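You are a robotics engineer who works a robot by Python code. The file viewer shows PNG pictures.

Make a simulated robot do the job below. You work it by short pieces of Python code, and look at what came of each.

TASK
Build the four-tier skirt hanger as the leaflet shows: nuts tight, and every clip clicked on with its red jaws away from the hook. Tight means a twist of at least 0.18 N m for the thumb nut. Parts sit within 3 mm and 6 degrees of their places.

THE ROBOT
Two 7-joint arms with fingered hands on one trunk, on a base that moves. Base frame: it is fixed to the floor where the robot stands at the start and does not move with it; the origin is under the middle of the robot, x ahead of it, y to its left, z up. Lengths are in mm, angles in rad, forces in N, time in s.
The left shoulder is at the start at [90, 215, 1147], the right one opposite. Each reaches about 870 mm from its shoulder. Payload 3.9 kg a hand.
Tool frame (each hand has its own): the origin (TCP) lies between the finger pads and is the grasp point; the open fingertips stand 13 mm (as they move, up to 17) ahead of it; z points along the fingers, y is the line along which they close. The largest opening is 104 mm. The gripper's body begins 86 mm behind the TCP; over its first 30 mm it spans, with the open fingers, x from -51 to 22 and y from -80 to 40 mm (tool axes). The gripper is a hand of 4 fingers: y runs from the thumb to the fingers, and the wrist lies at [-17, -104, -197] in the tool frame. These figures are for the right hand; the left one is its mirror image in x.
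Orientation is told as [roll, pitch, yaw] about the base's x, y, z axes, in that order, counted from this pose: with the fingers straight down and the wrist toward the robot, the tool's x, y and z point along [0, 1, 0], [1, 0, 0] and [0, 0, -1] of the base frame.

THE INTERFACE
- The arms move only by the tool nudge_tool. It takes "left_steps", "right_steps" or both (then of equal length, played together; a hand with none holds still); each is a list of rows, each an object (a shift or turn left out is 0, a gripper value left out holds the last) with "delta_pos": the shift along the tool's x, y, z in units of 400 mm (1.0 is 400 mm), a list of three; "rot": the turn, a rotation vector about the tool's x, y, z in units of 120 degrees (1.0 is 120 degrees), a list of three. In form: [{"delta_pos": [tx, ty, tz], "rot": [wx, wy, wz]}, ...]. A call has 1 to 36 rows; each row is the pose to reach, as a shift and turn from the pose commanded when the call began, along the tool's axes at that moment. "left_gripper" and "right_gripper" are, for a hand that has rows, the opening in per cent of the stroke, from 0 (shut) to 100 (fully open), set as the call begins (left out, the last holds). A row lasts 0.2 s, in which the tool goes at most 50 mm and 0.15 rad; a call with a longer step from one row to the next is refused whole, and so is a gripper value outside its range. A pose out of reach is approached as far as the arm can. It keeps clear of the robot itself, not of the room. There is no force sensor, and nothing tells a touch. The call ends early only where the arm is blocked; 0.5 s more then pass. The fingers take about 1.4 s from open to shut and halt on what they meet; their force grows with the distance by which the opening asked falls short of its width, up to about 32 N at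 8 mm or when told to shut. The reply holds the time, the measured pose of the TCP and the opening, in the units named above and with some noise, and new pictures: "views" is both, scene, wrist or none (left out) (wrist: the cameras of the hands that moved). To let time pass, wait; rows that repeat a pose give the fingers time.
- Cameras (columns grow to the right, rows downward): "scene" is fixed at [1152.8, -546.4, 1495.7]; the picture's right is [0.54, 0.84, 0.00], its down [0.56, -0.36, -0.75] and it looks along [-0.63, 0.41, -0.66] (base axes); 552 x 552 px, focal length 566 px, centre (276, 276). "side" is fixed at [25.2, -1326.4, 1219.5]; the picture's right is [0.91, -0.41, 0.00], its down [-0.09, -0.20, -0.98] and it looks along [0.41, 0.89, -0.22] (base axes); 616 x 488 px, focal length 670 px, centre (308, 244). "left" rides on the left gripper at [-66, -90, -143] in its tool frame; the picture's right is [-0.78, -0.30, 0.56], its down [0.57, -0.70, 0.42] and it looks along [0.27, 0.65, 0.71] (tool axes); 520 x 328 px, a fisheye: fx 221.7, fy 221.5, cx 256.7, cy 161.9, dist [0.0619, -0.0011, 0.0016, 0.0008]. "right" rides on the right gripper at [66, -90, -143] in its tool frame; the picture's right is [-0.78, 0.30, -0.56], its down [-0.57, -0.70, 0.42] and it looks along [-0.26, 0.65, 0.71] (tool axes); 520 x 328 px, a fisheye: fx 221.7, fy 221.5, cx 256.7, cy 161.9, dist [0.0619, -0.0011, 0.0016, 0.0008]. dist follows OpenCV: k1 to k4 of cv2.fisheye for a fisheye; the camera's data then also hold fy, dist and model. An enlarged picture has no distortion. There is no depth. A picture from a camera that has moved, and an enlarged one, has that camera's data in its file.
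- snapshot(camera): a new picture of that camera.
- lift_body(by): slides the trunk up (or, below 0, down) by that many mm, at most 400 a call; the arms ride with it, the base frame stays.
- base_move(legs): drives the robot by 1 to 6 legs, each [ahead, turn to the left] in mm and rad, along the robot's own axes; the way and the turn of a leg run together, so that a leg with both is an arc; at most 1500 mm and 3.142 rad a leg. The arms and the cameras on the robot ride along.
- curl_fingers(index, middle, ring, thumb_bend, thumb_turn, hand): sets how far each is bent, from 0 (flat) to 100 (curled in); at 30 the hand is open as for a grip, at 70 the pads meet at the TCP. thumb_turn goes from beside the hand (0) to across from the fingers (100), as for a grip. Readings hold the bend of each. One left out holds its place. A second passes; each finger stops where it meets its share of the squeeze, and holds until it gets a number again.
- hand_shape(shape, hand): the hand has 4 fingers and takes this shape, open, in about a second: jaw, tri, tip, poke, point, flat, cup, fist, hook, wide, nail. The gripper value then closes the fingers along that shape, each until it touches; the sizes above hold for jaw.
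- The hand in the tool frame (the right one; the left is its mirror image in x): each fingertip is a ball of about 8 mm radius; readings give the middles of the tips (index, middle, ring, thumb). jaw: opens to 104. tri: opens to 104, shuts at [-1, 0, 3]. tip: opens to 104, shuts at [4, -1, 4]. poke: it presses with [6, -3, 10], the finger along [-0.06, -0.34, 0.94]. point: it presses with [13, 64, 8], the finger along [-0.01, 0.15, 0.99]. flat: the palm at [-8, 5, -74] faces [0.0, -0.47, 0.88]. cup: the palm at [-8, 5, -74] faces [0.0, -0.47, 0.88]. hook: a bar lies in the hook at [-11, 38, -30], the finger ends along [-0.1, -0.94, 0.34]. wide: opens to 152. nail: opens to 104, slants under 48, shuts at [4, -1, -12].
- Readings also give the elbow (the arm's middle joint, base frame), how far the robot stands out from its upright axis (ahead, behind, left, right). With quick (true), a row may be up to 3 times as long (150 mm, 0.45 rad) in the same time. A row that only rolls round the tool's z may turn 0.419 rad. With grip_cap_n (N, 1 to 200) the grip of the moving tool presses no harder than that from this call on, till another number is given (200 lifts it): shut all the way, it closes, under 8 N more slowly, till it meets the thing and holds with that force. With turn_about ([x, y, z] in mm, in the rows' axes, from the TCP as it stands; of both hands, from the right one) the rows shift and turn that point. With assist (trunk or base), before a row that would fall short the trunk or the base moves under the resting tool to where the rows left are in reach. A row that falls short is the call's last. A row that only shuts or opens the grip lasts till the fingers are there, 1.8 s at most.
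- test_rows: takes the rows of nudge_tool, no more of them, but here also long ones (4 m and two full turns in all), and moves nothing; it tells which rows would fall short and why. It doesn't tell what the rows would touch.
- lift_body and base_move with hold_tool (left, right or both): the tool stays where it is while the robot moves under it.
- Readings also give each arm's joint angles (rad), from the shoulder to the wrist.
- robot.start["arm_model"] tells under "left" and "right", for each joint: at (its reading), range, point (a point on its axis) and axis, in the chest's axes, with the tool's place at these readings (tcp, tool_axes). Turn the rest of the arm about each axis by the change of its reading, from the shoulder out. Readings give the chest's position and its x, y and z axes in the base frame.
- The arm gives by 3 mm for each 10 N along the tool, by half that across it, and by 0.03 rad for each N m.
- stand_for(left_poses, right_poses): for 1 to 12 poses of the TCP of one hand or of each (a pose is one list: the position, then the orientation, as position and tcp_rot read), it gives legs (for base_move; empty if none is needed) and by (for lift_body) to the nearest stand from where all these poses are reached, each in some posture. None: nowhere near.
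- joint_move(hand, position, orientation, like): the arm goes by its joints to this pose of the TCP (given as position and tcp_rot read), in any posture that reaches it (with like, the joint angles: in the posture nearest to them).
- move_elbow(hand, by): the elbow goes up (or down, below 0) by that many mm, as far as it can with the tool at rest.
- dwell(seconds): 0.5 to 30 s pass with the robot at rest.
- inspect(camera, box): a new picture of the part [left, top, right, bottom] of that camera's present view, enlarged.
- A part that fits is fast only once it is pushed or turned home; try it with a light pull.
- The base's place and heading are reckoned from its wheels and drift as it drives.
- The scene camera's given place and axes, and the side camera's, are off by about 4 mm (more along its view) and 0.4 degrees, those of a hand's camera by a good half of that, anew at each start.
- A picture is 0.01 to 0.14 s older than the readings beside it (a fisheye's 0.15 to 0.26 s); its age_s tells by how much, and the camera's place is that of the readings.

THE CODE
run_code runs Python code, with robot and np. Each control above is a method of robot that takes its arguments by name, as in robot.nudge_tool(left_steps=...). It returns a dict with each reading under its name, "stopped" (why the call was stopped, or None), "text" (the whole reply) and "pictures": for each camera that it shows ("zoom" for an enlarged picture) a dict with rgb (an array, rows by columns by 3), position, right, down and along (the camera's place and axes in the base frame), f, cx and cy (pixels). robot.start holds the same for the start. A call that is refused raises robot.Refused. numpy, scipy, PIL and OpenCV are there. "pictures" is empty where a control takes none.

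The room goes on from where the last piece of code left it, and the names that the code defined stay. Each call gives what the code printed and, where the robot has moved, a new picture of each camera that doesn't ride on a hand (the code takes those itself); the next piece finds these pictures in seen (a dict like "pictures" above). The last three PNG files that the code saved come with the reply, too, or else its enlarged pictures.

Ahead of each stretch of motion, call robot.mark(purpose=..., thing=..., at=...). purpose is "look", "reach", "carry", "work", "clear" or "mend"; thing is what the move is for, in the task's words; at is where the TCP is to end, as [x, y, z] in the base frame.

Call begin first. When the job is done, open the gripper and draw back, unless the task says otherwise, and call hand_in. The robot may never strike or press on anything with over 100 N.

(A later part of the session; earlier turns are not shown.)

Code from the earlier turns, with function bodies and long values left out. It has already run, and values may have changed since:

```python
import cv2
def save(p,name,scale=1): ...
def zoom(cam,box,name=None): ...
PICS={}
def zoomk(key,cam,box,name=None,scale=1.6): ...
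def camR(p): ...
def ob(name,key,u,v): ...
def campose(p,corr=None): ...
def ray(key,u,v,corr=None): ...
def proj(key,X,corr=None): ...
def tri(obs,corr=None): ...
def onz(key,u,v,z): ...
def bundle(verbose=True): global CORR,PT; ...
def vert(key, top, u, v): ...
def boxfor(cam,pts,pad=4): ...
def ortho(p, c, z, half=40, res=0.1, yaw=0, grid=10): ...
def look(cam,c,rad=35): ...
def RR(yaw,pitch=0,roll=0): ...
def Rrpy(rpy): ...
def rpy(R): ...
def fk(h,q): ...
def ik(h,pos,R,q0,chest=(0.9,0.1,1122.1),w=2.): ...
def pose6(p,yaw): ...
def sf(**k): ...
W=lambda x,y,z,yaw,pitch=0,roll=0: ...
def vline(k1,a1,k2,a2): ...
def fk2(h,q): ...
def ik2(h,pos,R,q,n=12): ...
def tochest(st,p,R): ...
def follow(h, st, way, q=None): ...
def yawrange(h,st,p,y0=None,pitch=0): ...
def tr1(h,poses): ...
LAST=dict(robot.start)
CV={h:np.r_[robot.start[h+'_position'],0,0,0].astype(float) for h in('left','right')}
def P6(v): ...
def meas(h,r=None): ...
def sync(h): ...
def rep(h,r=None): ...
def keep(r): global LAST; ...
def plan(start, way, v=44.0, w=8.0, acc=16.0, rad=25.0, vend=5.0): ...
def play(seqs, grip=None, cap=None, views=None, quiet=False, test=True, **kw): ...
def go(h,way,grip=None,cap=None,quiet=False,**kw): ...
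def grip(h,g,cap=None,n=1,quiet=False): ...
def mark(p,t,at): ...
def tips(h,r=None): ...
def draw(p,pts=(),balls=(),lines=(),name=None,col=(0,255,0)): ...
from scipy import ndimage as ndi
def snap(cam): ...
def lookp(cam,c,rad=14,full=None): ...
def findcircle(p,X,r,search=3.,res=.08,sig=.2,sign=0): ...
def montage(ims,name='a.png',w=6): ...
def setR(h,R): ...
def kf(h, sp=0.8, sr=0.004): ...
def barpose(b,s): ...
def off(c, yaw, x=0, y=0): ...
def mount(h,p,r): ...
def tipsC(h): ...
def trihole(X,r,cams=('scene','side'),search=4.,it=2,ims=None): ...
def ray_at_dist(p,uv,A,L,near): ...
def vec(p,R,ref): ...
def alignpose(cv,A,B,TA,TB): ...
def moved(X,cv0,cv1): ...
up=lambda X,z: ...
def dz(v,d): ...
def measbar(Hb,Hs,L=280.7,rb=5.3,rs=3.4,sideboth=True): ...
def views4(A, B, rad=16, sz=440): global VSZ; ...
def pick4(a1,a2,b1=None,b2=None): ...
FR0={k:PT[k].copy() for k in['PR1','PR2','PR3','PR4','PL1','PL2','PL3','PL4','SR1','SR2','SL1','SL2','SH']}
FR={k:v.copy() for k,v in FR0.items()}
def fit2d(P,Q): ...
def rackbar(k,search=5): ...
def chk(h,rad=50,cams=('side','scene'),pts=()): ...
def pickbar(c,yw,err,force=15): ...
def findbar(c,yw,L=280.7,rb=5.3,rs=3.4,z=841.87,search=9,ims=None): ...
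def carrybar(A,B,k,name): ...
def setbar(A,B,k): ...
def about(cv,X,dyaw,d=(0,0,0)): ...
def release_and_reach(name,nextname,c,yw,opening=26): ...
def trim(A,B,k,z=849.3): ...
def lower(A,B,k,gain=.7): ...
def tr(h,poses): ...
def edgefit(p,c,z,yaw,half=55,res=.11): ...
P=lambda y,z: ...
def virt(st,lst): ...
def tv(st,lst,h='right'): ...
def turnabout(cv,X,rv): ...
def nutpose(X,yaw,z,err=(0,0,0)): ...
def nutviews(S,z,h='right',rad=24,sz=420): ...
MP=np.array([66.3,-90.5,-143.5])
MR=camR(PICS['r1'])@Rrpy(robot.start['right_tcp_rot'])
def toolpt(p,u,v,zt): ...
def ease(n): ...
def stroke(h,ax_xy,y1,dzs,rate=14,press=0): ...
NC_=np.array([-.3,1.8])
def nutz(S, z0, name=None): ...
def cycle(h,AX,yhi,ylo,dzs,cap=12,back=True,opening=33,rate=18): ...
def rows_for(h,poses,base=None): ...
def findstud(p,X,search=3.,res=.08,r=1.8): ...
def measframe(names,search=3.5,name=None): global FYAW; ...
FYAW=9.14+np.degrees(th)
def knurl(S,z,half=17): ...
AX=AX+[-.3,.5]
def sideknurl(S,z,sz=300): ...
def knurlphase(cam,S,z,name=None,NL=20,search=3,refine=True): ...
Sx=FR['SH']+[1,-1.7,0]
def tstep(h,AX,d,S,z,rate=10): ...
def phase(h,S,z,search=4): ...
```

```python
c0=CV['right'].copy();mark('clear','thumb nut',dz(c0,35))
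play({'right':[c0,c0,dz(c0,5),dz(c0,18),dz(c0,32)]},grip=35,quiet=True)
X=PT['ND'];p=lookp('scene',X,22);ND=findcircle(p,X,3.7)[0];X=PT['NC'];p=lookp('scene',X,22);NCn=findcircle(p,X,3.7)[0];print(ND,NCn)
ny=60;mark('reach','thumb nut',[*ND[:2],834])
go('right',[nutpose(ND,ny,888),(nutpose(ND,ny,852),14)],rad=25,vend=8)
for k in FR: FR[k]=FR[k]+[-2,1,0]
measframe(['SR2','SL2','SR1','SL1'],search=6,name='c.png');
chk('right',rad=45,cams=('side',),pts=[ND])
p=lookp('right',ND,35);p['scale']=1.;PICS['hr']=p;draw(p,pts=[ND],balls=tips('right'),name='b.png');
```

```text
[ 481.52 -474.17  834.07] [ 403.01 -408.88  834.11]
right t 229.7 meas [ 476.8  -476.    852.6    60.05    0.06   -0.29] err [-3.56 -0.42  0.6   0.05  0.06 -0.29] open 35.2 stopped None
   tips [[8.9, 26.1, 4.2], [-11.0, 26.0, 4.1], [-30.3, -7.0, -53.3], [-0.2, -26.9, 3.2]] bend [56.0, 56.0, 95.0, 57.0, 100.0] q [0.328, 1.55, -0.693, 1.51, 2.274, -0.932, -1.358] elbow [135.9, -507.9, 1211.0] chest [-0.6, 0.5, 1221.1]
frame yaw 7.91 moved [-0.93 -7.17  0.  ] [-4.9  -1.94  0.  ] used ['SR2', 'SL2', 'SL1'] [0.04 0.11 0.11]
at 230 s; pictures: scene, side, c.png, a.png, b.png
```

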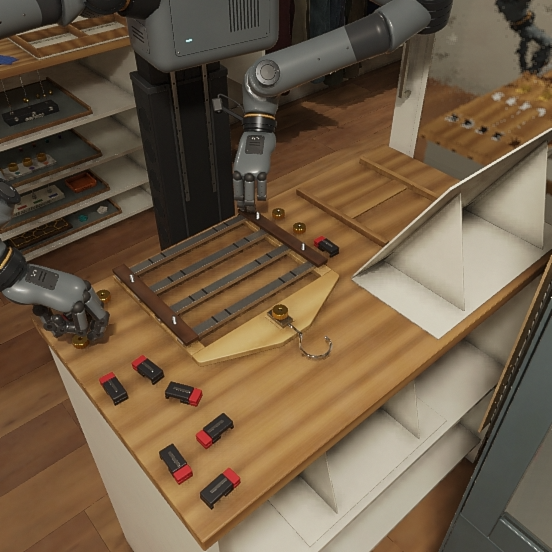

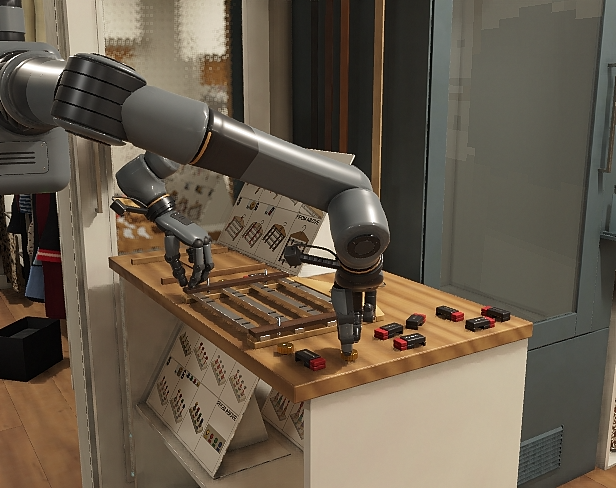

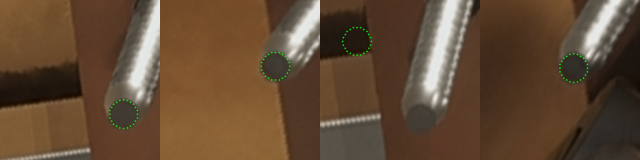

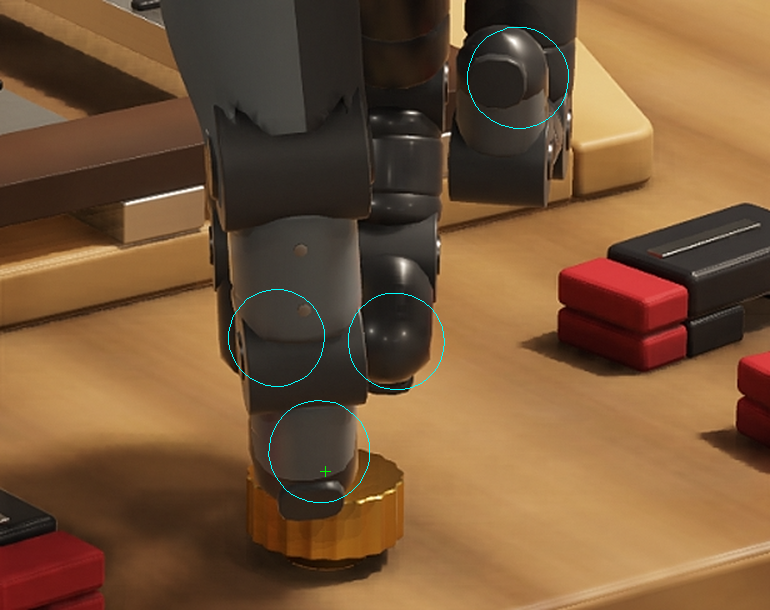

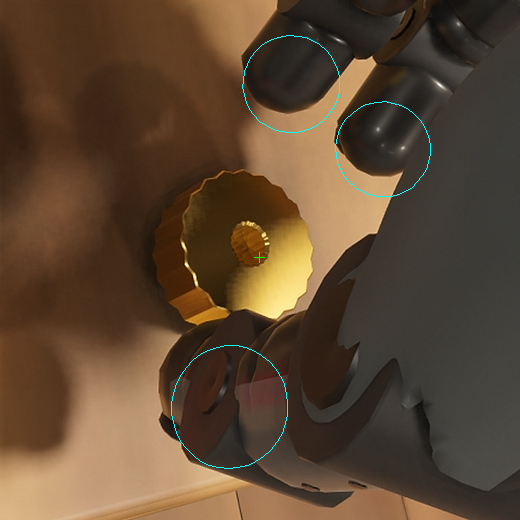

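```python
MOUNT={'right':(MP,MR),'left':(np.array([-66.3,-90.5,-143.5]),camR(PICS['l1'])@Rrpy(robot.start['left_tcp_rot']))}
NREF={'right':np.array([-.3,2.7]),'left':np.array([.3,2.])}
def toolpt(p,u,v,zt,h='right'):
    q=dict(p);q['position']=MOUNT[h][0];q['right'],q['down'],q['along']=MOUNT[h][1]
    o,d=ray(q,u,v);return o+d*(zt-o[2])/d[2]
def nut_in_tool(h,X,ztcp=None):
    p=lookp(h,X,24);Y,im=findcircle(p,X,3.7,search=6);ztcp=(meas(h)[2]+CV[h][2])/2 if ztcp is None else ztcp
    return toolpt(p,*proj(p,Y),ztcp-X[2],h),im
def picknut(h,X):
    n,im=nut_in_tool(h,X);print('nut in tool',n);c0=CV[h].copy();d=n[:2]-NREF[h];assert np.linalg.norm(d)<6
    t=c0.copy();t[:2]=off(c0,c0[3],*d);t[2]=c0[2]-n[2]+.2
    go(h,[(dz(t,9),5),(t,5)],rad=2,vend=3,quiet=True);grip(h,0,cap=12);return im
def carrynut(h,S,yaw,name='thumb nut'):
    c0=CV[h].copy();n=NC_*([1,1] if h=='right' else[-1,1])
    t=np.r_[off(S,yaw,-n[0],-n[1])+ERR[h][:2]*-1,S[2]+17.5,yaw,0,0];mark('carry',name,dz(t,-8))
    a=dz(c0,0);a[2]=t[2]+10
    go(h,[(dz(c0,16),8),(a,30),dz(t,12),(t,8)],rad=16)
    nutviews(S,S[2]+17,h)
ERR={'right':np.array([-1.2,-.3,0]),'left':np.array([0,0,0.])}
im=picknut('right',ND)
for y in(100,120,140,160,180):print(y,tr1('right',[W(*FR['SR2'][:2],880,80),W(*FR['SR2'][:2],880,y),W(*FR['SR2'][:2],862,y)]))
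```

```text
nut in tool [-1.29  4.14 18.23]
right t 232.5 meas [ 478.4  -474.2   835.1    59.87    0.11   -0.29] err [-3.53  0.63  1.13 -0.13  0.11 -0.29] open 17.4 stopped None
   tips [[7.9, 15.8, 4.0], [-11.4, 16.8, 4.1], [-30.4, -6.9, -58.8], [-0.6, -18.6, 3.0]] bend [64.0, 63.0, 99.0, 63.0, 100.0] q [0.356, 1.51, -0.74, 1.471, 2.262, -0.915, -1.379] elbow [139.8, -504.2, 1201.4] chest [-0.9, 0.9, 1223.0]
100 every row is in reach
120 every row is in reach
140 every row is in reach
160 every row is in reach
180 every row is in reach
at 232 s; pictures: scene, side, 1179_zoom.png
```

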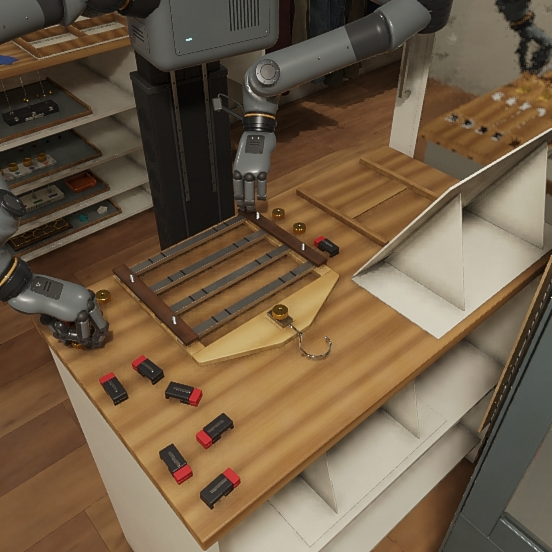

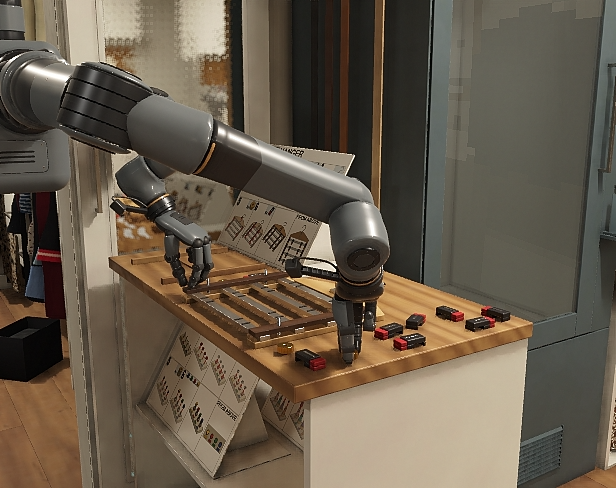

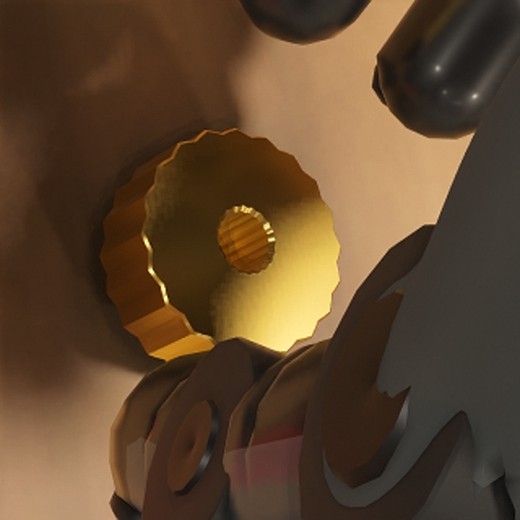

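```python
carrynut('right',FR['SR2'],102)
```

```text
right t 235.5 meas [ 541.8  -338.6   879.8   101.93    0.17    0.  ] err [-1.63  0.72  0.53 -0.07  0.17  0.  ] open 18.2 stopped None
   tips [[7.9, 15.8, 4.0], [-11.5, 16.2, 3.2], [-29.5, -4.0, -65.6], [1.1, -18.2, 2.9]] bend [63.0, 64.0, 100.0, 63.0, 100.0] q [0.742, 1.162, -0.801, 1.374, 2.0, -1.426, -1.574] elbow [237.4, -456.4, 1159.8] chest [-0.8, 0.8, 1223.4]
at 236 s; pictures: scene, side, a.png
```

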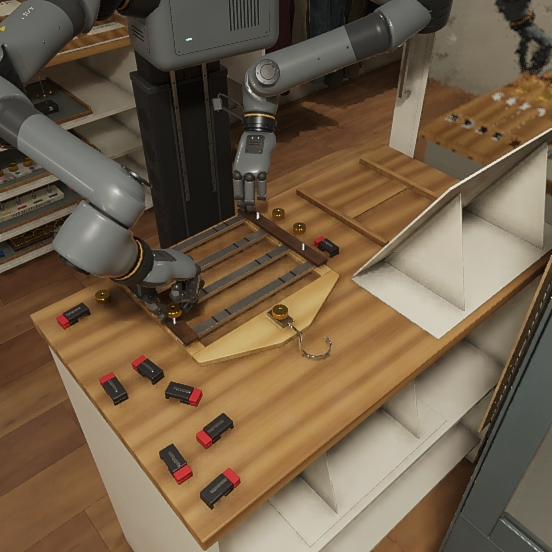

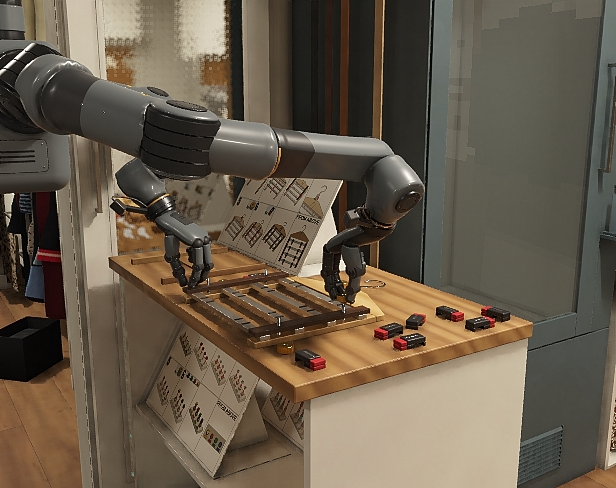

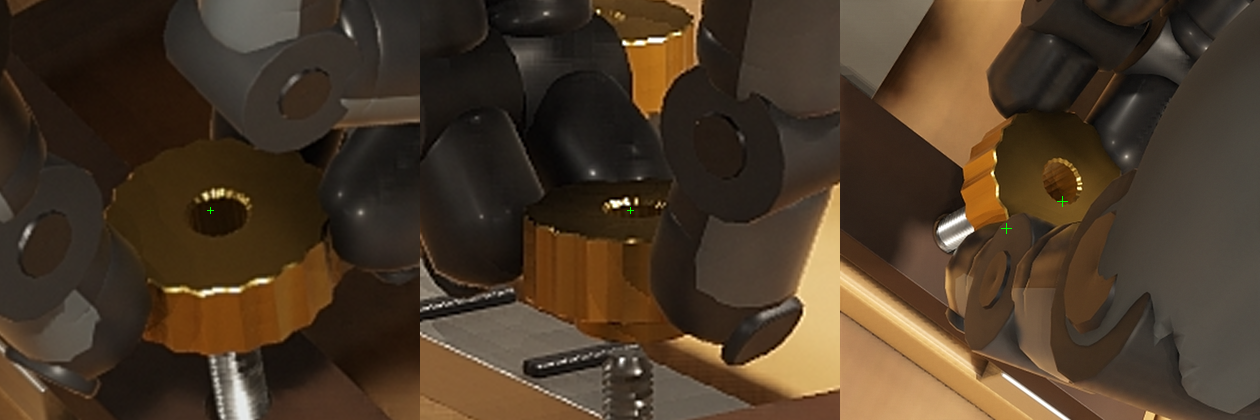

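```python
def setnut(h,S,N,ztop=866.):
    print('off',N-S);c0=CV[h].copy();t=c0+np.r_[(S[:2]-N[:2])*.9,0,0,0,0]
    go(h,[(dz(t,-1),2),(dz(t,-6),2.5),(dz(t,ztop-N[2]),3.5)],rad=.5,vend=1.5)
    nutviews(S,ztop,h,sz=360)
N=pick4((219,211),(636,207));setnut('right',FR['SR2'],N)
```

```text
A [ 543.14 -337.16  878.92] [0.13 0.13]
off [ 1.    0.63 17.15]
right t 237.0 meas [ 538.6  -339.1   866.6   101.93    0.17   -0.11] err [-3.93  0.79  0.25 -0.07  0.17 -0.11] open 18.3 stopped None
   tips [[7.9, 15.8, 4.0], [-11.5, 16.2, 3.2], [-29.5, -4.0, -65.6], [1.1, -18.2, 2.9]] bend [64.0, 64.0, 100.0, 63.0, 100.0] q [0.728, 1.147, -0.806, 1.358, 1.988, -1.414, -1.592] elbow [236.5, -458.0, 1154.4] chest [-0.6, 0.8, 1223.4]
at 237 s; pictures: scene, side, a.png
```

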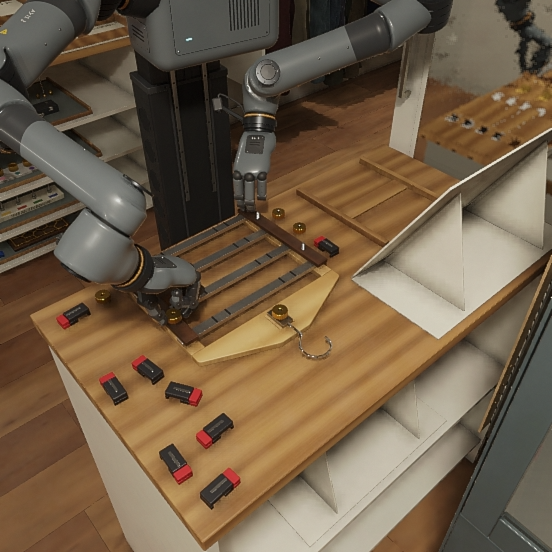

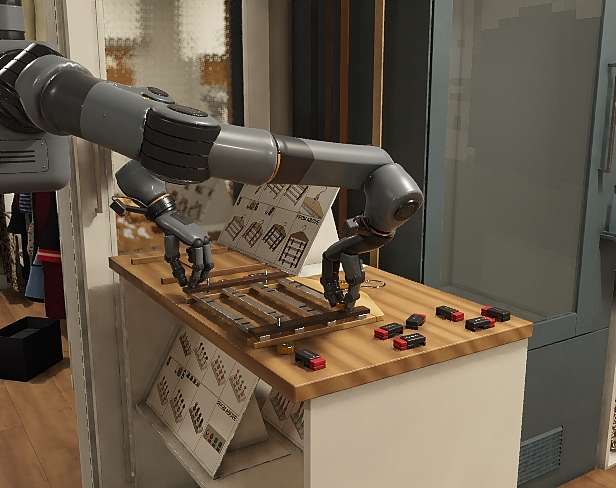

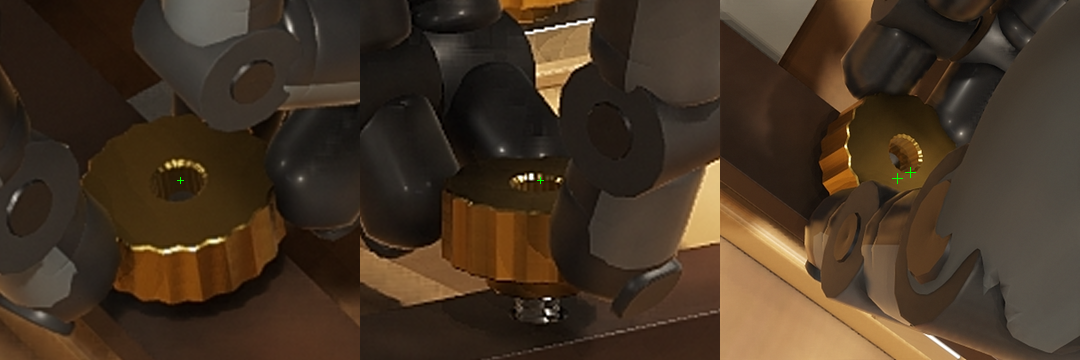

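```python
c0=CV['right'].copy();AX=off(c0,c0[3],*NC_);mark('work','thumb nut',c0)
for y in(-70,-85,-100):print(y,tr1('right',[P6(x) for x in stroke('right',AX,y,0,rate=30)]))
s=[dz(x,-1.2) for x in stroke('right',AX,-85,-.4,rate=18)]
play({'right':[dz(c0,-1.2)]+s})
for y in(150,165,180):print(y,tr1('right',[P6(x) for x in stroke('right',AX,y,0,rate=30)]))
play({'right':[CV['right']]+stroke('right',AX,160,.6,rate=22)},grip=33)
def nutxyz(S,z0,search=2.5):
    # hole in the scene camera, rim in the side camera is left to the eye; height from the stud's place
    return nutz(S,z0)
measframe(['SL2','SR1','SL1'],search=3.5);print(nutz(FR['SR2'],865.5))
nutviews(FR['SR2'],865.5,sz=360)
```

```text
-70 every row is in reach
-85 every row is in reach
-100 every row is in reach
right t 240.2 meas [ 540.9  -337.2   866.1   -85.08   -0.17    0.57] err [-1.69 -0.96  1.35 -0.08 -0.17  0.57] open 18.2 stopped None
   tips [[8.3, 16.8, 4.2], [-10.3, 17.3, 3.2], [-29.5, -4.0, -65.6], [0.6, -17.1, 3.0]] bend [63.0, 63.0, 100.0, 63.0, 100.0] q [0.461, 0.84, -0.721, 1.785, 0.396, -1.943, 2.152] elbow [213.3, -414.5, 1049.8] chest [-0.6, -0.2, 1223.5]
150 every row is in reach
165 every row is in reach
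180 every row is in reach
right t 244.6 meas [ 541.2  -338.3   866.5   160.37    0.06   -0.06] err [-2.84  0.66  1.15  0.37  0.06 -0.06] open 36.4 stopped None
   tips [[8.7, 26.0, 4.5], [-10.8, 24.8, 3.3], [-30.4, -6.8, -54.0], [0.3, -26.0, 2.8]] bend [57.0, 57.0, 95.0, 56.0, 100.0] q [1.042, 0.925, -1.14, 1.108, 1.85, -1.848, -2.419] elbow [308.8, -395.2, 1162.8] chest [0.5, -0.2, 1221.3]
frame fit failed [1.01 2.38 1.4 ]
[(np.float64(866.19), 1.04), (np.float64(862.37), 1.6)]
at 245 s; pictures: scene, side, a.png
```

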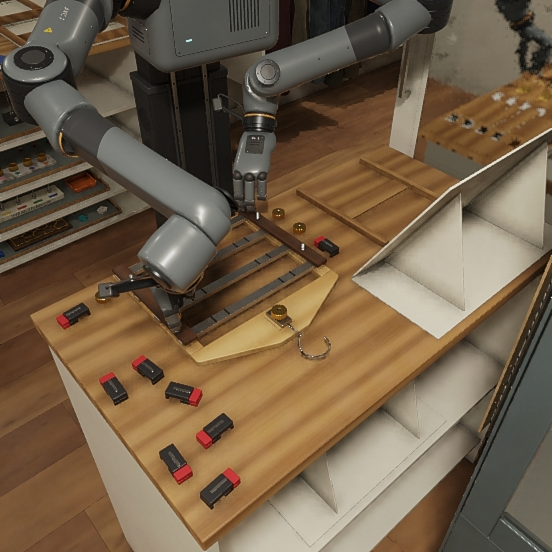

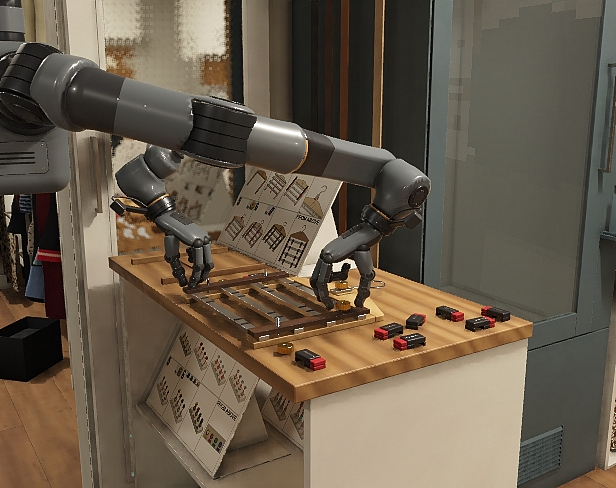

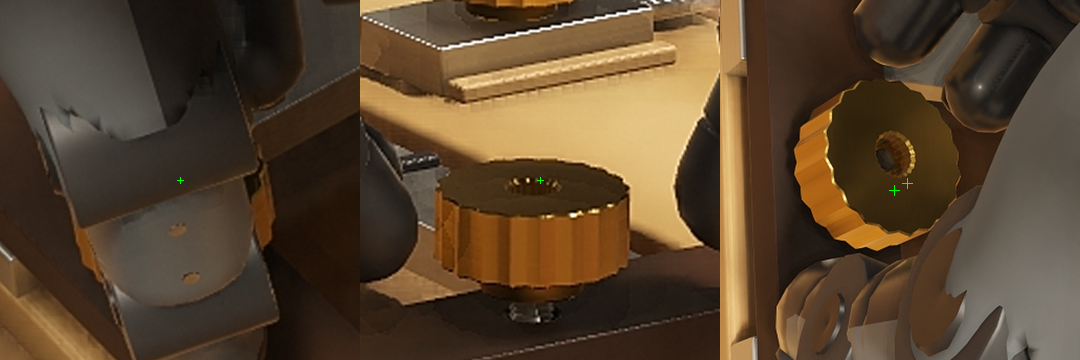

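```python
def sidenut(S,z0,ims=None):
    # fit the nut's outline (top rim and knurl's lower edge) in the side camera
    X=up(S,z0-4);p=lookp('side',X,22);k=4
    u,v=proj(p,X);h=int(22*p['f']/np.linalg.norm(X-p['position']))
    g=np.log(p['rgb'].astype(float)+20)
    gy=ndi.gaussian_filter(g,(1,1,0),order=(1,0,0));gx=ndi.gaussian_filter(g,(1,1,0),order=(0,1,0))
    o=campose(p)[0];d=(o-X)[:2];a0=np.arctan2(d[1],d[0]);e1=np.array([np.cos(a0),np.sin(a0),0]);e2=np.array([-e1[1],e1[0],0])
    t=np.radians(np.arange(-65,66,5))[:,None];near=12.8*(np.cos(t)*e1+np.sin(t)*e2);far=-near
    zs=np.arange(-9,-.9,1)[:,None]*[0,0,1.];sides=np.r_[zs+13*e2,zs-13*e2]
    H=np.r_[near,far,near-[0,0,10]];best=[]
    Gy=np.sqrt(np.sqrt((gy**2).sum(-1)));Gx=np.sqrt(np.sqrt((gx**2).sum(-1)))
    for dl in np.arange(-3,3.01,.1):
        for dz_ in np.arange(-2.5,2.51,.05):
            C=up(S,z0+dz_)+dl*e2;a=proj(p,C+H)-.5;b=proj(p,C+sides)-.5
            best.append((ndi.map_coordinates(Gy,a.T[::-1],order=1).sum()+2*ndi.map_coordinates(Gx,b.T[::-1],order=1).sum(),dl,dz_))
    s,dl,dz_=max(best);C=up(S,z0+dz_)+dl*e2
    if ims is not None:
        im=cv2.resize(p['rgb'].astype(np.uint8),None,fx=2,fy=2)
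        for a in proj(p,C+np.r_[H,sides]):cv2.circle(im,(int(a[0]*2),int(a[1]*2)),1,(0,255,0),-1)
        ims.append(cv2.resize(im[max(0,int(v-h)*2):int(v+h)*2,max(0,int(u-h)*2):int(u+h)*2],(260,260)))
    return round(z0+dz_,2),round(dl,2)
def measframe2(studs,nuts={},search=3.5,name=None):
    global FYAW
    ims=[];Q=[];names=[];full=snap('scene')
    for n in studs:
        Y,im=findstud(lookp('scene',FR[n],full=full),FR[n],search=search);ims.append(im);Q.append(Y);names.append(n)
    for n,z in nuts.items():
        X=up(FR[n],z);Y,im=findcircle(lookp('scene',X,22,full),X,3.7,search=search);ims.append(im);Q.append(Y);names.append(n)
    ok=list(range(len(names)))
    while True:
        R,t,th=fit2d([FR0[names[i]] for i in ok],[Q[i] for i in ok])
        e=np.array([np.linalg.norm(R@FR0[names[i]][:2]+t-Q[i][:2]) for i in ok])
        if e.max()<.6 or len(ok)<=3:break
        ok.pop(int(e.argmax()))
    if name:montage(ims,name)
    if e.max()>.7: print('frame fit failed',e);return False
    old=FR['SH'].copy(),FR['PR1'].copy()
    for k in FR0: FR[k]=np.r_[R@FR0[k][:2]+t,FR0[k][2]]
    FYAW=9.14+np.degrees(th)
    print('frame yaw',round(FYAW,2),'moved',(FR['SH']-old[0])[:2],(FR['PR1']-old[1])[:2],'resid',round(e.max(),2));return True
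DONE={'SH':853.8}
measframe2(['SL1','SL2'],DONE,name='b.png')
ims=[];print(sidenut(FR['SH'],854,ims),sidenut(FR['SR2'],865,ims));montage(ims)
```

```text
frame yaw 7.57 moved [-0.8  -1.52] [-1.85 -0.1 ] resid 0.14
(np.float64(853.7), np.float64(-0.1)) (np.float64(865.15), np.float64(0.1))
at 245 s; pictures: b.png, a.png
```

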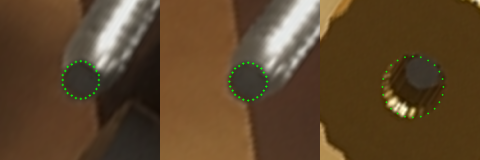

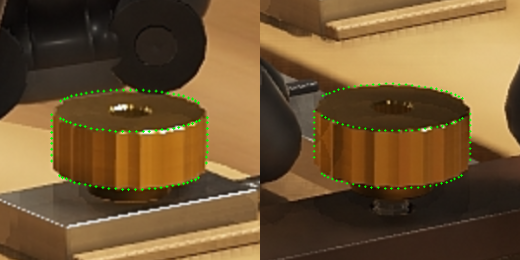

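```python
def rundown(h,key,AX,yhi,ylo,seat=861.7,studs=('SL1','SL2'),maxn=6,margin=110):
    for i in range(maxn):
        measframe2(studs,DONE);z,dl=sidenut(FR[key],max(CV[h][2]-.5,seat+1));left=(z-seat)*360
        print('nut top',z,'lateral',dl,'degrees to go',round(left))
        if left<(CV[h][3]-ylo)+margin:return left
        d=CV[h][3]-ylo
        cycle(h,AX,yhi,ylo,-d/360,cap=11)
left=rundown('right','SR2',AX,170,-85)
nutviews(FR['SR2'],862.5,sz=360)
```

```text
frame yaw 7.56 moved [0.01 0.01] [-0.01  0.03] resid 0.14
nut top 865.15 lateral 0.1 degrees to go 1242
stroke end err [-4.09  0.54  2.23 -0.14 -0.06  0.52] open 16.9 elbow [226.4, -432.4, 1089.9] q [0.576, 0.983, -0.897, 1.831, 0.578, -1.878, 2.29] t 254.8
frame yaw 7.61 moved [0.07 0.4 ] [0.23 0.17] resid 0.12
nut top 864.52 lateral 0.1 degrees to go 1015
stroke end err [-3.19 -0.76  0.04  0.09 -0.34  0.29] open 16.5 elbow [250.1, -450.5, 1147.6] q [0.799, 1.119, -1.19, 1.868, 0.778, -1.766, 2.438] t 264.8
frame yaw 7.64 moved [0.01 0.3 ] [0.1  0.17] resid 0.13
nut top 863.81 lateral -0.1 degrees to go 760
stroke end err [-2.59 -0.36  0.45 -0.03 -0.23  0.52] open 17.8 elbow [250.2, -450.0, 1153.3] q [0.819, 1.127, -1.216, 1.869, 0.794, -1.751, 2.454] t 275.1
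frame yaw 7.7 moved [0.07 0.27] [0.24 0.04] resid 0.13
nut top 863.15 lateral -0.1 degrees to go 522
stroke end err [-2.09 -0.66  0.96 -0.14 -0.06  0.4 ] open 17.3 elbow [249.2, -450.1, 1159.3] q [0.841, 1.134, -1.246, 1.866, 0.808, -1.735, 2.463] t 285.4
frame yaw 7.63 moved [-0.11 -0.53] [-0.33 -0.23] resid 0.15
nut top 862.5 lateral -0.1 degrees to go 288
at 285 s; pictures: scene, side, a.png
```

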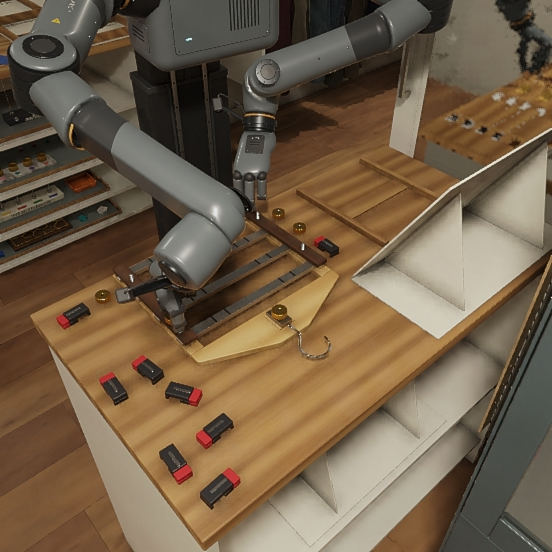

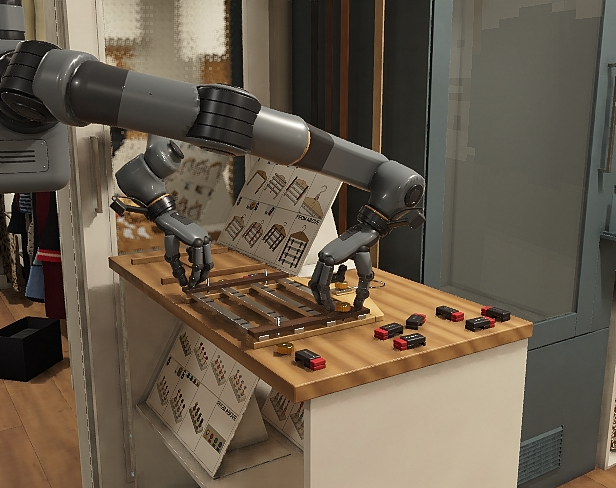

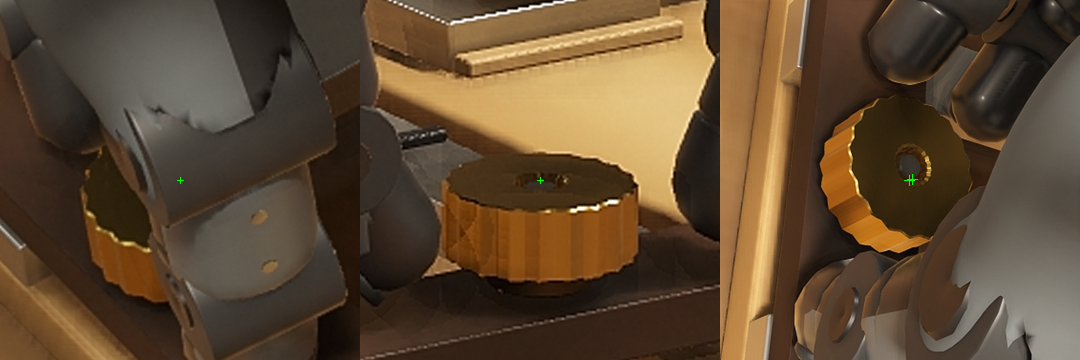

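```python
def relphase(h,S,z):
    p,a=phase(h,S,z);return (p-meas(h)[3])%18,a
def tighten(h,key,AX,first,steps,z=862.,stop_err=.55,stop_lag=13,cum=0,prev=None):
    S=FR[key]
    if first:
        play({h:stroke(h,AX,CV[h][3]-first,-first/360,rate=16)},quiet=True)
    if prev is None: prev,a=relphase(h,S,z)
    print('yaw',round(CV[h][3]),'rel',round(prev,1),'err',meas(h)-CV[h],'thumb',LAST[h+'_fingertips'][3])
    for d in steps:
        play({h:stroke(h,AX,CV[h][3]-d,-d/720,rate=9)},quiet=True)
        r,a=relphase(h,S,z);lag=(r-prev+5)%18-5;cum+=lag;prev=r;e=meas(h)-CV[h]
        print('yaw',round(CV[h][3]),'amp',a,'lag',round(lag,1),'cum',round(cum,1),'err',e,'open',LAST[h+'_opening'],'tips',[LAST[h+'_fingertips'][i] for i in(0,1,3)])
        if e[3]>stop_err or cum>stop_lag:break
    return cum,prev
grip('right',0,cap=24,quiet=True)
cum,prev=tighten('right','SR2',AX,160,[25,22,20,20,20])
nutviews(FR['SR2'],862,sz=360)
```

```text
yaw 10 rel 17.1 err [-1.52  0.28  1.   -0.15 -0.29 -0.06] thumb [-0.2, -16.4, 1.7]
yaw -15 amp 0.11 lag -0.4 cum -0.4 err [-1.99 -1.09  1.53  0.05 -0.23  0.23] open 17.7 tips [[8.1, 17.2, 2.9], [-11.9, 15.4, 2.5], [-0.4, -16.2, 1.8]]
yaw -37 amp 0.15 lag 1.3 cum 0.9 err [-2.29 -0.26  0.77 -0.13 -0.4   0.11] open 17.7 tips [[8.1, 18.5, 3.9], [-11.9, 15.4, 2.5], [-0.4, -16.2, 1.8]]
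yaw -57 amp 0.18 lag -0.3 cum 0.6 err [-2.52 -0.31  0.69  0.33 -0.34  0.06] open 17.7 tips [[8.1, 18.5, 3.9], [-11.9, 15.4, 2.5], [-0.3, -16.1, 2.3]]
yaw -77 amp 0.22 lag -2.5 cum -1.9 err [-3.63  0.14  0.32 -0.18 -0.11  0.46] open 17.2 tips [[8.1, 18.5, 3.9], [-11.9, 15.4, 2.5], [1.3, -16.0, 1.6]]
yaw -97 amp 0.22 lag 1.9 cum 0.0 err [-3.26  0.81  0.55  0.34  0.06  0.46] open 17.1 tips [[8.1, 18.5, 3.9], [-11.9, 15.4, 2.5], [0.0, -16.2, 2.2]]
at 296 s; pictures: scene, side, a.png
```

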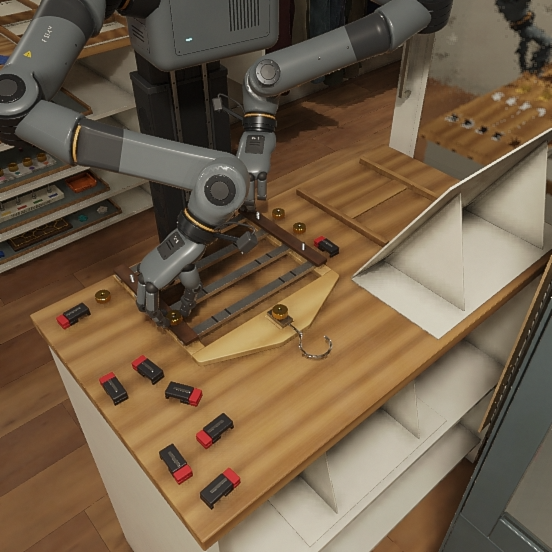

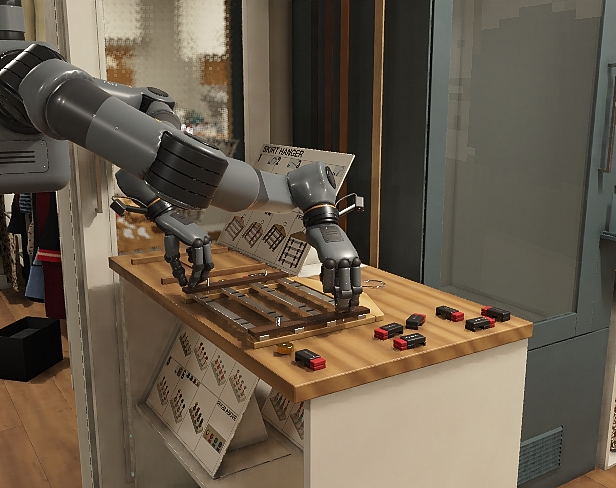

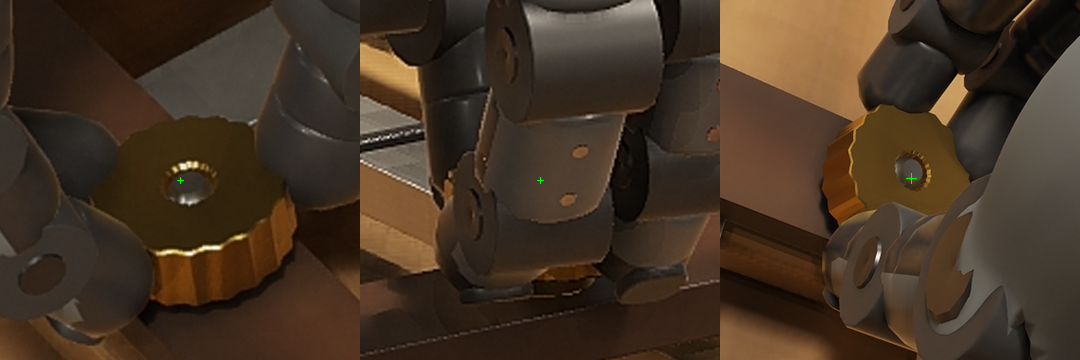

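```python
play({'right':[CV['right']]+stroke('right',AX,75,0,rate=22)},grip=33,quiet=True);print('free err',meas('right')-CV['right'])
measframe2(['SL1','SL2'],DONE)
grip('right',0,cap=24,quiet=True)
cum,prev=tighten('right','SR2',AX,0,[22]*7)
nutviews(FR['SR2'],862,sz=360)
```

```text
free err [-1.89  1.62  0.15  0.   -0.06 -0.46]
frame yaw 7.8 moved [0.29 1.13] [0.81 0.41] resid 0.14
yaw 75 rel 9.5 err [-2.99  0.52 -0.65 -0.11  0.   -0.23] thumb [0.1, -17.1, 2.8]
yaw 53 amp 0.36 lag 2.1 cum 2.1 err [-3.42  1.72  0.58  0.34 -0.23 -0.06] open 14.4 tips [[7.3, 14.7, 4.4], [-10.8, 16.6, 4.2], [-0.5, -17.5, 3.0]]
yaw 31 amp 0.28 lag 1.4 cum 3.6 err [-2.85  2.33  1.81  0.23 -0.17 -0.11] open 14.1 tips [[7.3, 14.7, 4.4], [-10.8, 16.6, 4.2], [-0.5, -17.5, 3.0]]
yaw 9 amp 0.23 lag 2.2 cum 5.8 err [-3.12  1.35  1.84  0.28 -0.06 -0.23] open 14.1 tips [[8.3, 13.6, 4.2], [-10.8, 16.6, 4.2], [-1.1, -18.4, 3.3]]
yaw -13 amp 0.22 lag 4.5 cum 10.3 err [-3.06  0.87  1.67  0.62 -0.46 -0.23] open 14.2 tips [[8.3, 13.6, 4.2], [-10.8, 16.6, 4.2], [-2.7, -18.2, 2.4]]
at 306 s; pictures: scene, side, a.png
```

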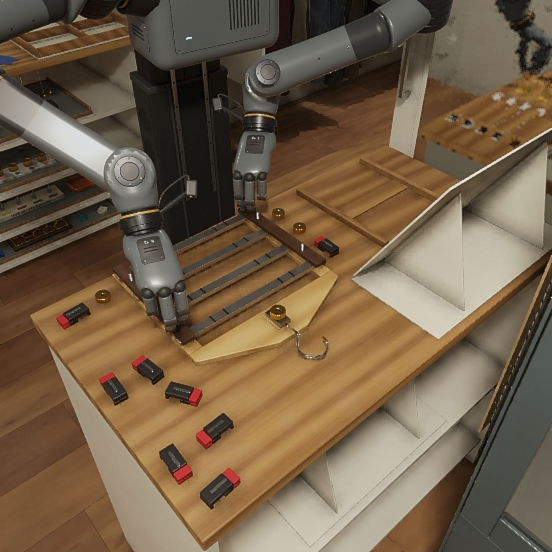

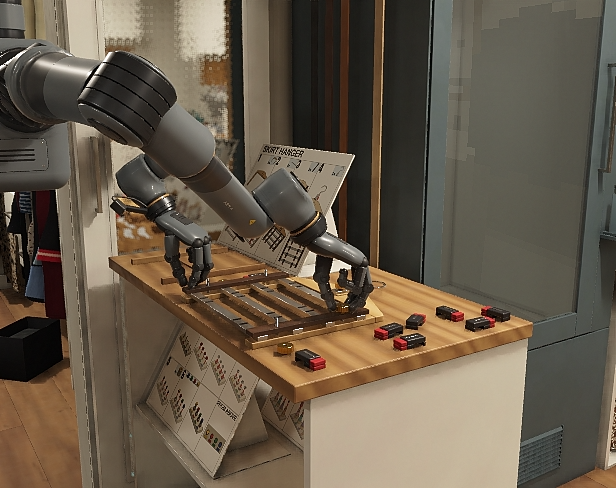

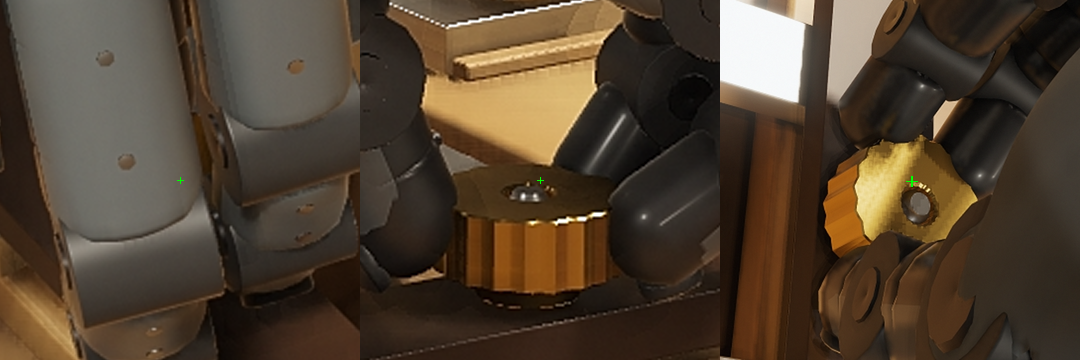

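```python
cum,prev=tighten('right','SR2',AX,0,[13],cum=cum,prev=prev)
measframe2(['SL1','SL2'],DONE,search=5)
print(sidenut(FR['SR2'],861.7))
```

```text
yaw -13 rel 1.8 err [-3.06  0.87  1.67  0.62 -0.46 -0.23] thumb [-2.7, -18.2, 2.4]
yaw -26 amp 0.25 lag 8.7 cum 19.0 err [-2.66  0.9   1.69  0.33 -0.4   0.11] open 14.9 tips [[8.4, 13.0, 2.4], [-11.3, 16.7, 3.8], [2.4, -16.5, 2.1]]
frame yaw 6.94 moved [-1.7  -4.16] [-4.28 -0.61] resid 0.18
(np.float64(861.6), np.float64(0.4))
at 307 s; pictures: scene, side, 1389_zoom.png, 1390_zoom.png, 1392_zoom.png
```

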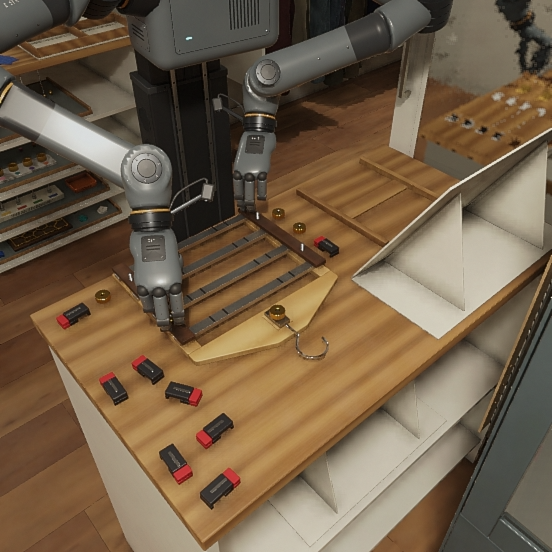

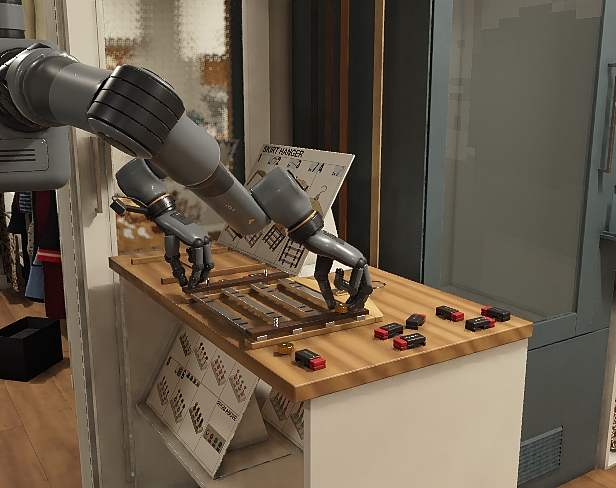

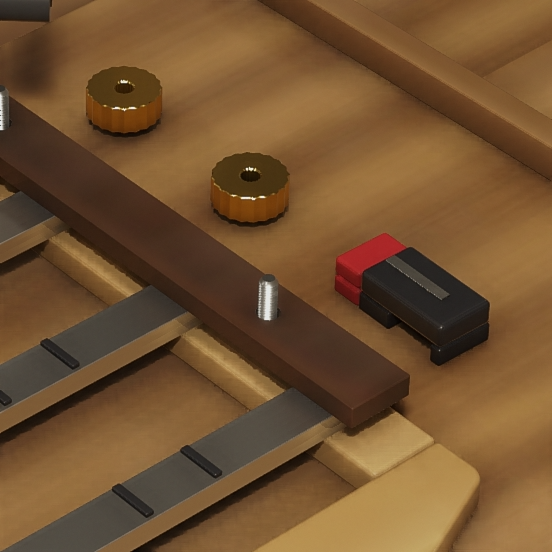

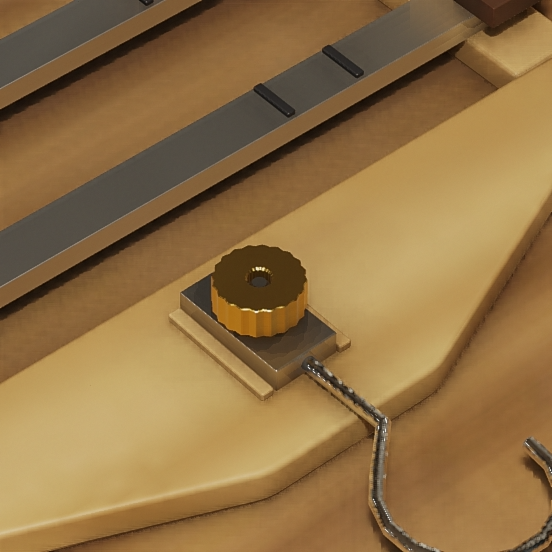

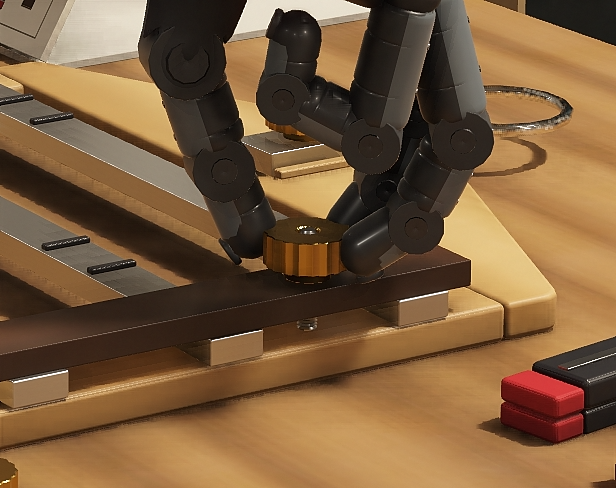

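```python
c0=CV['right'].copy();S=FR['SR2']
AX=S[:2]-ERR['right'][:2]
t=np.r_[off(AX,5,-NC_[0],-NC_[1]),862.,5,0,0]
play({'right':[c0,(2*c0+t)/3,(c0+2*t)/3,t]},grip=30,quiet=True)
pa=phase('right',S,861.7);print('free',meas('right')-CV['right'],pa)
grip('right',0,cap=200,quiet=True)
cum,prev=tighten('right','SR2',AX,0,[10,8,6],z=861.7,stop_err=.9,stop_lag=15)
print(phase('right',S,861.7))
measframe2(['SL1','SL2'],DONE,search=5,name='b.png')
```

```text
free [-4.7   1.29  1.1  -0.02 -0.46 -0.11] (15.6, 0.23)
yaw 5 rel 11.2 err [-4.6   0.89  1.1  -0.07 -0.46  0.  ] thumb [0.2, -13.7, 1.9]
yaw -5 amp 0.23 lag 9.0 cum 9.0 err [-4.15  1.77  1.21  0.13 -0.17  0.06] open 17.3 tips [[8.3, 18.3, 3.8], [-11.5, 19.9, 2.6], [-2.4, -13.6, 1.5]]
yaw -13 amp 0.28 lag 7.8 cum 16.8 err [-4.33  3.03  0.33  0.57 -0.11 -0.11] open 16.8 tips [[8.1, 16.4, 2.6], [-11.5, 19.9, 2.6], [-2.4, -13.6, 1.5]]
(15.5, 0.28)
frame yaw 6.94 moved [ 0.21 -0.35] [ 0.2  -0.34] resid 0.17
at 313 s; pictures: scene, side, b.png
```

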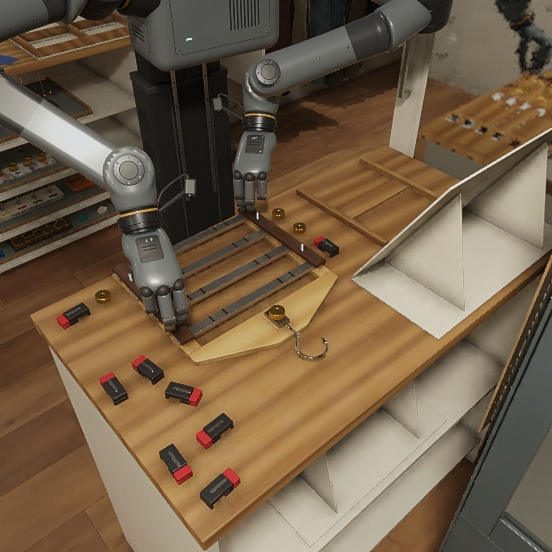

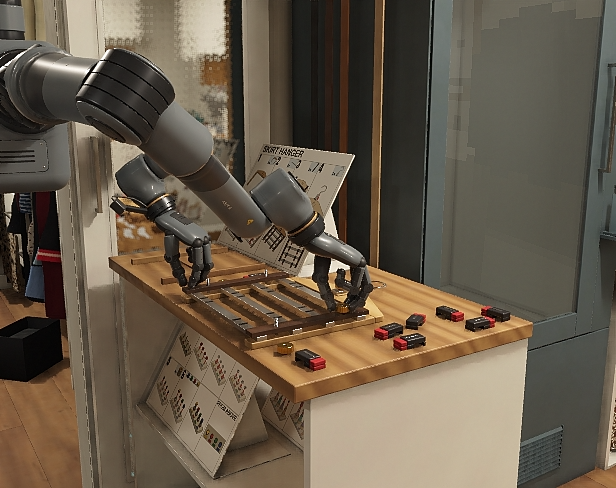

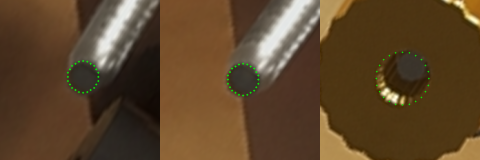

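```python
DONE['SR2']=861.7
c0=CV['right'].copy();mark('clear','thumb nut',dz(c0,30))
play({'right':[c0,c0,dz(c0,5),dz(c0,18),dz(c0,30)]},grip=35,cap=12,quiet=True)
ny=8;mark('reach','thumb nut',[*NCn[:2],834])
go('right',[nutpose(NCn,ny,890,ERR['right']),(nutpose(NCn,ny,853,ERR['right']),14)],rad=22,vend=8)
measframe2(['SL1','SL2'],DONE,search=4)
chk('right',rad=45,cams=('side',),pts=[NCn])
n,im=nut_in_tool('right',NCn);print(n);montage([im],'b.png')
```

```text
right t 317.4 meas [ 398.7  -407.2   852.6     7.96    0.06   -0.23] err [-3.69  1.33 -0.4  -0.04  0.06 -0.23] open 38.4 stopped None
   tips [[8.9, 26.3, 3.3], [-10.9, 25.7, 4.4], [-29.9, -6.9, -54.6], [0.6, -27.0, 2.9]] bend [56.0, 56.0, 95.0, 55.0, 100.0] q [0.84, 1.963, -1.792, 2.023, -0.881, -0.065, 2.487] elbow [81.6, -500.9, 1308.5] chest [-0.6, 0.5, 1223.5]
frame yaw 7.0 moved [0.02 0.25] [ 0.21 -0.02] resid 0.18
[-1.45  4.81 18.69]
at 317 s; pictures: scene, side, a.png, b.png
```

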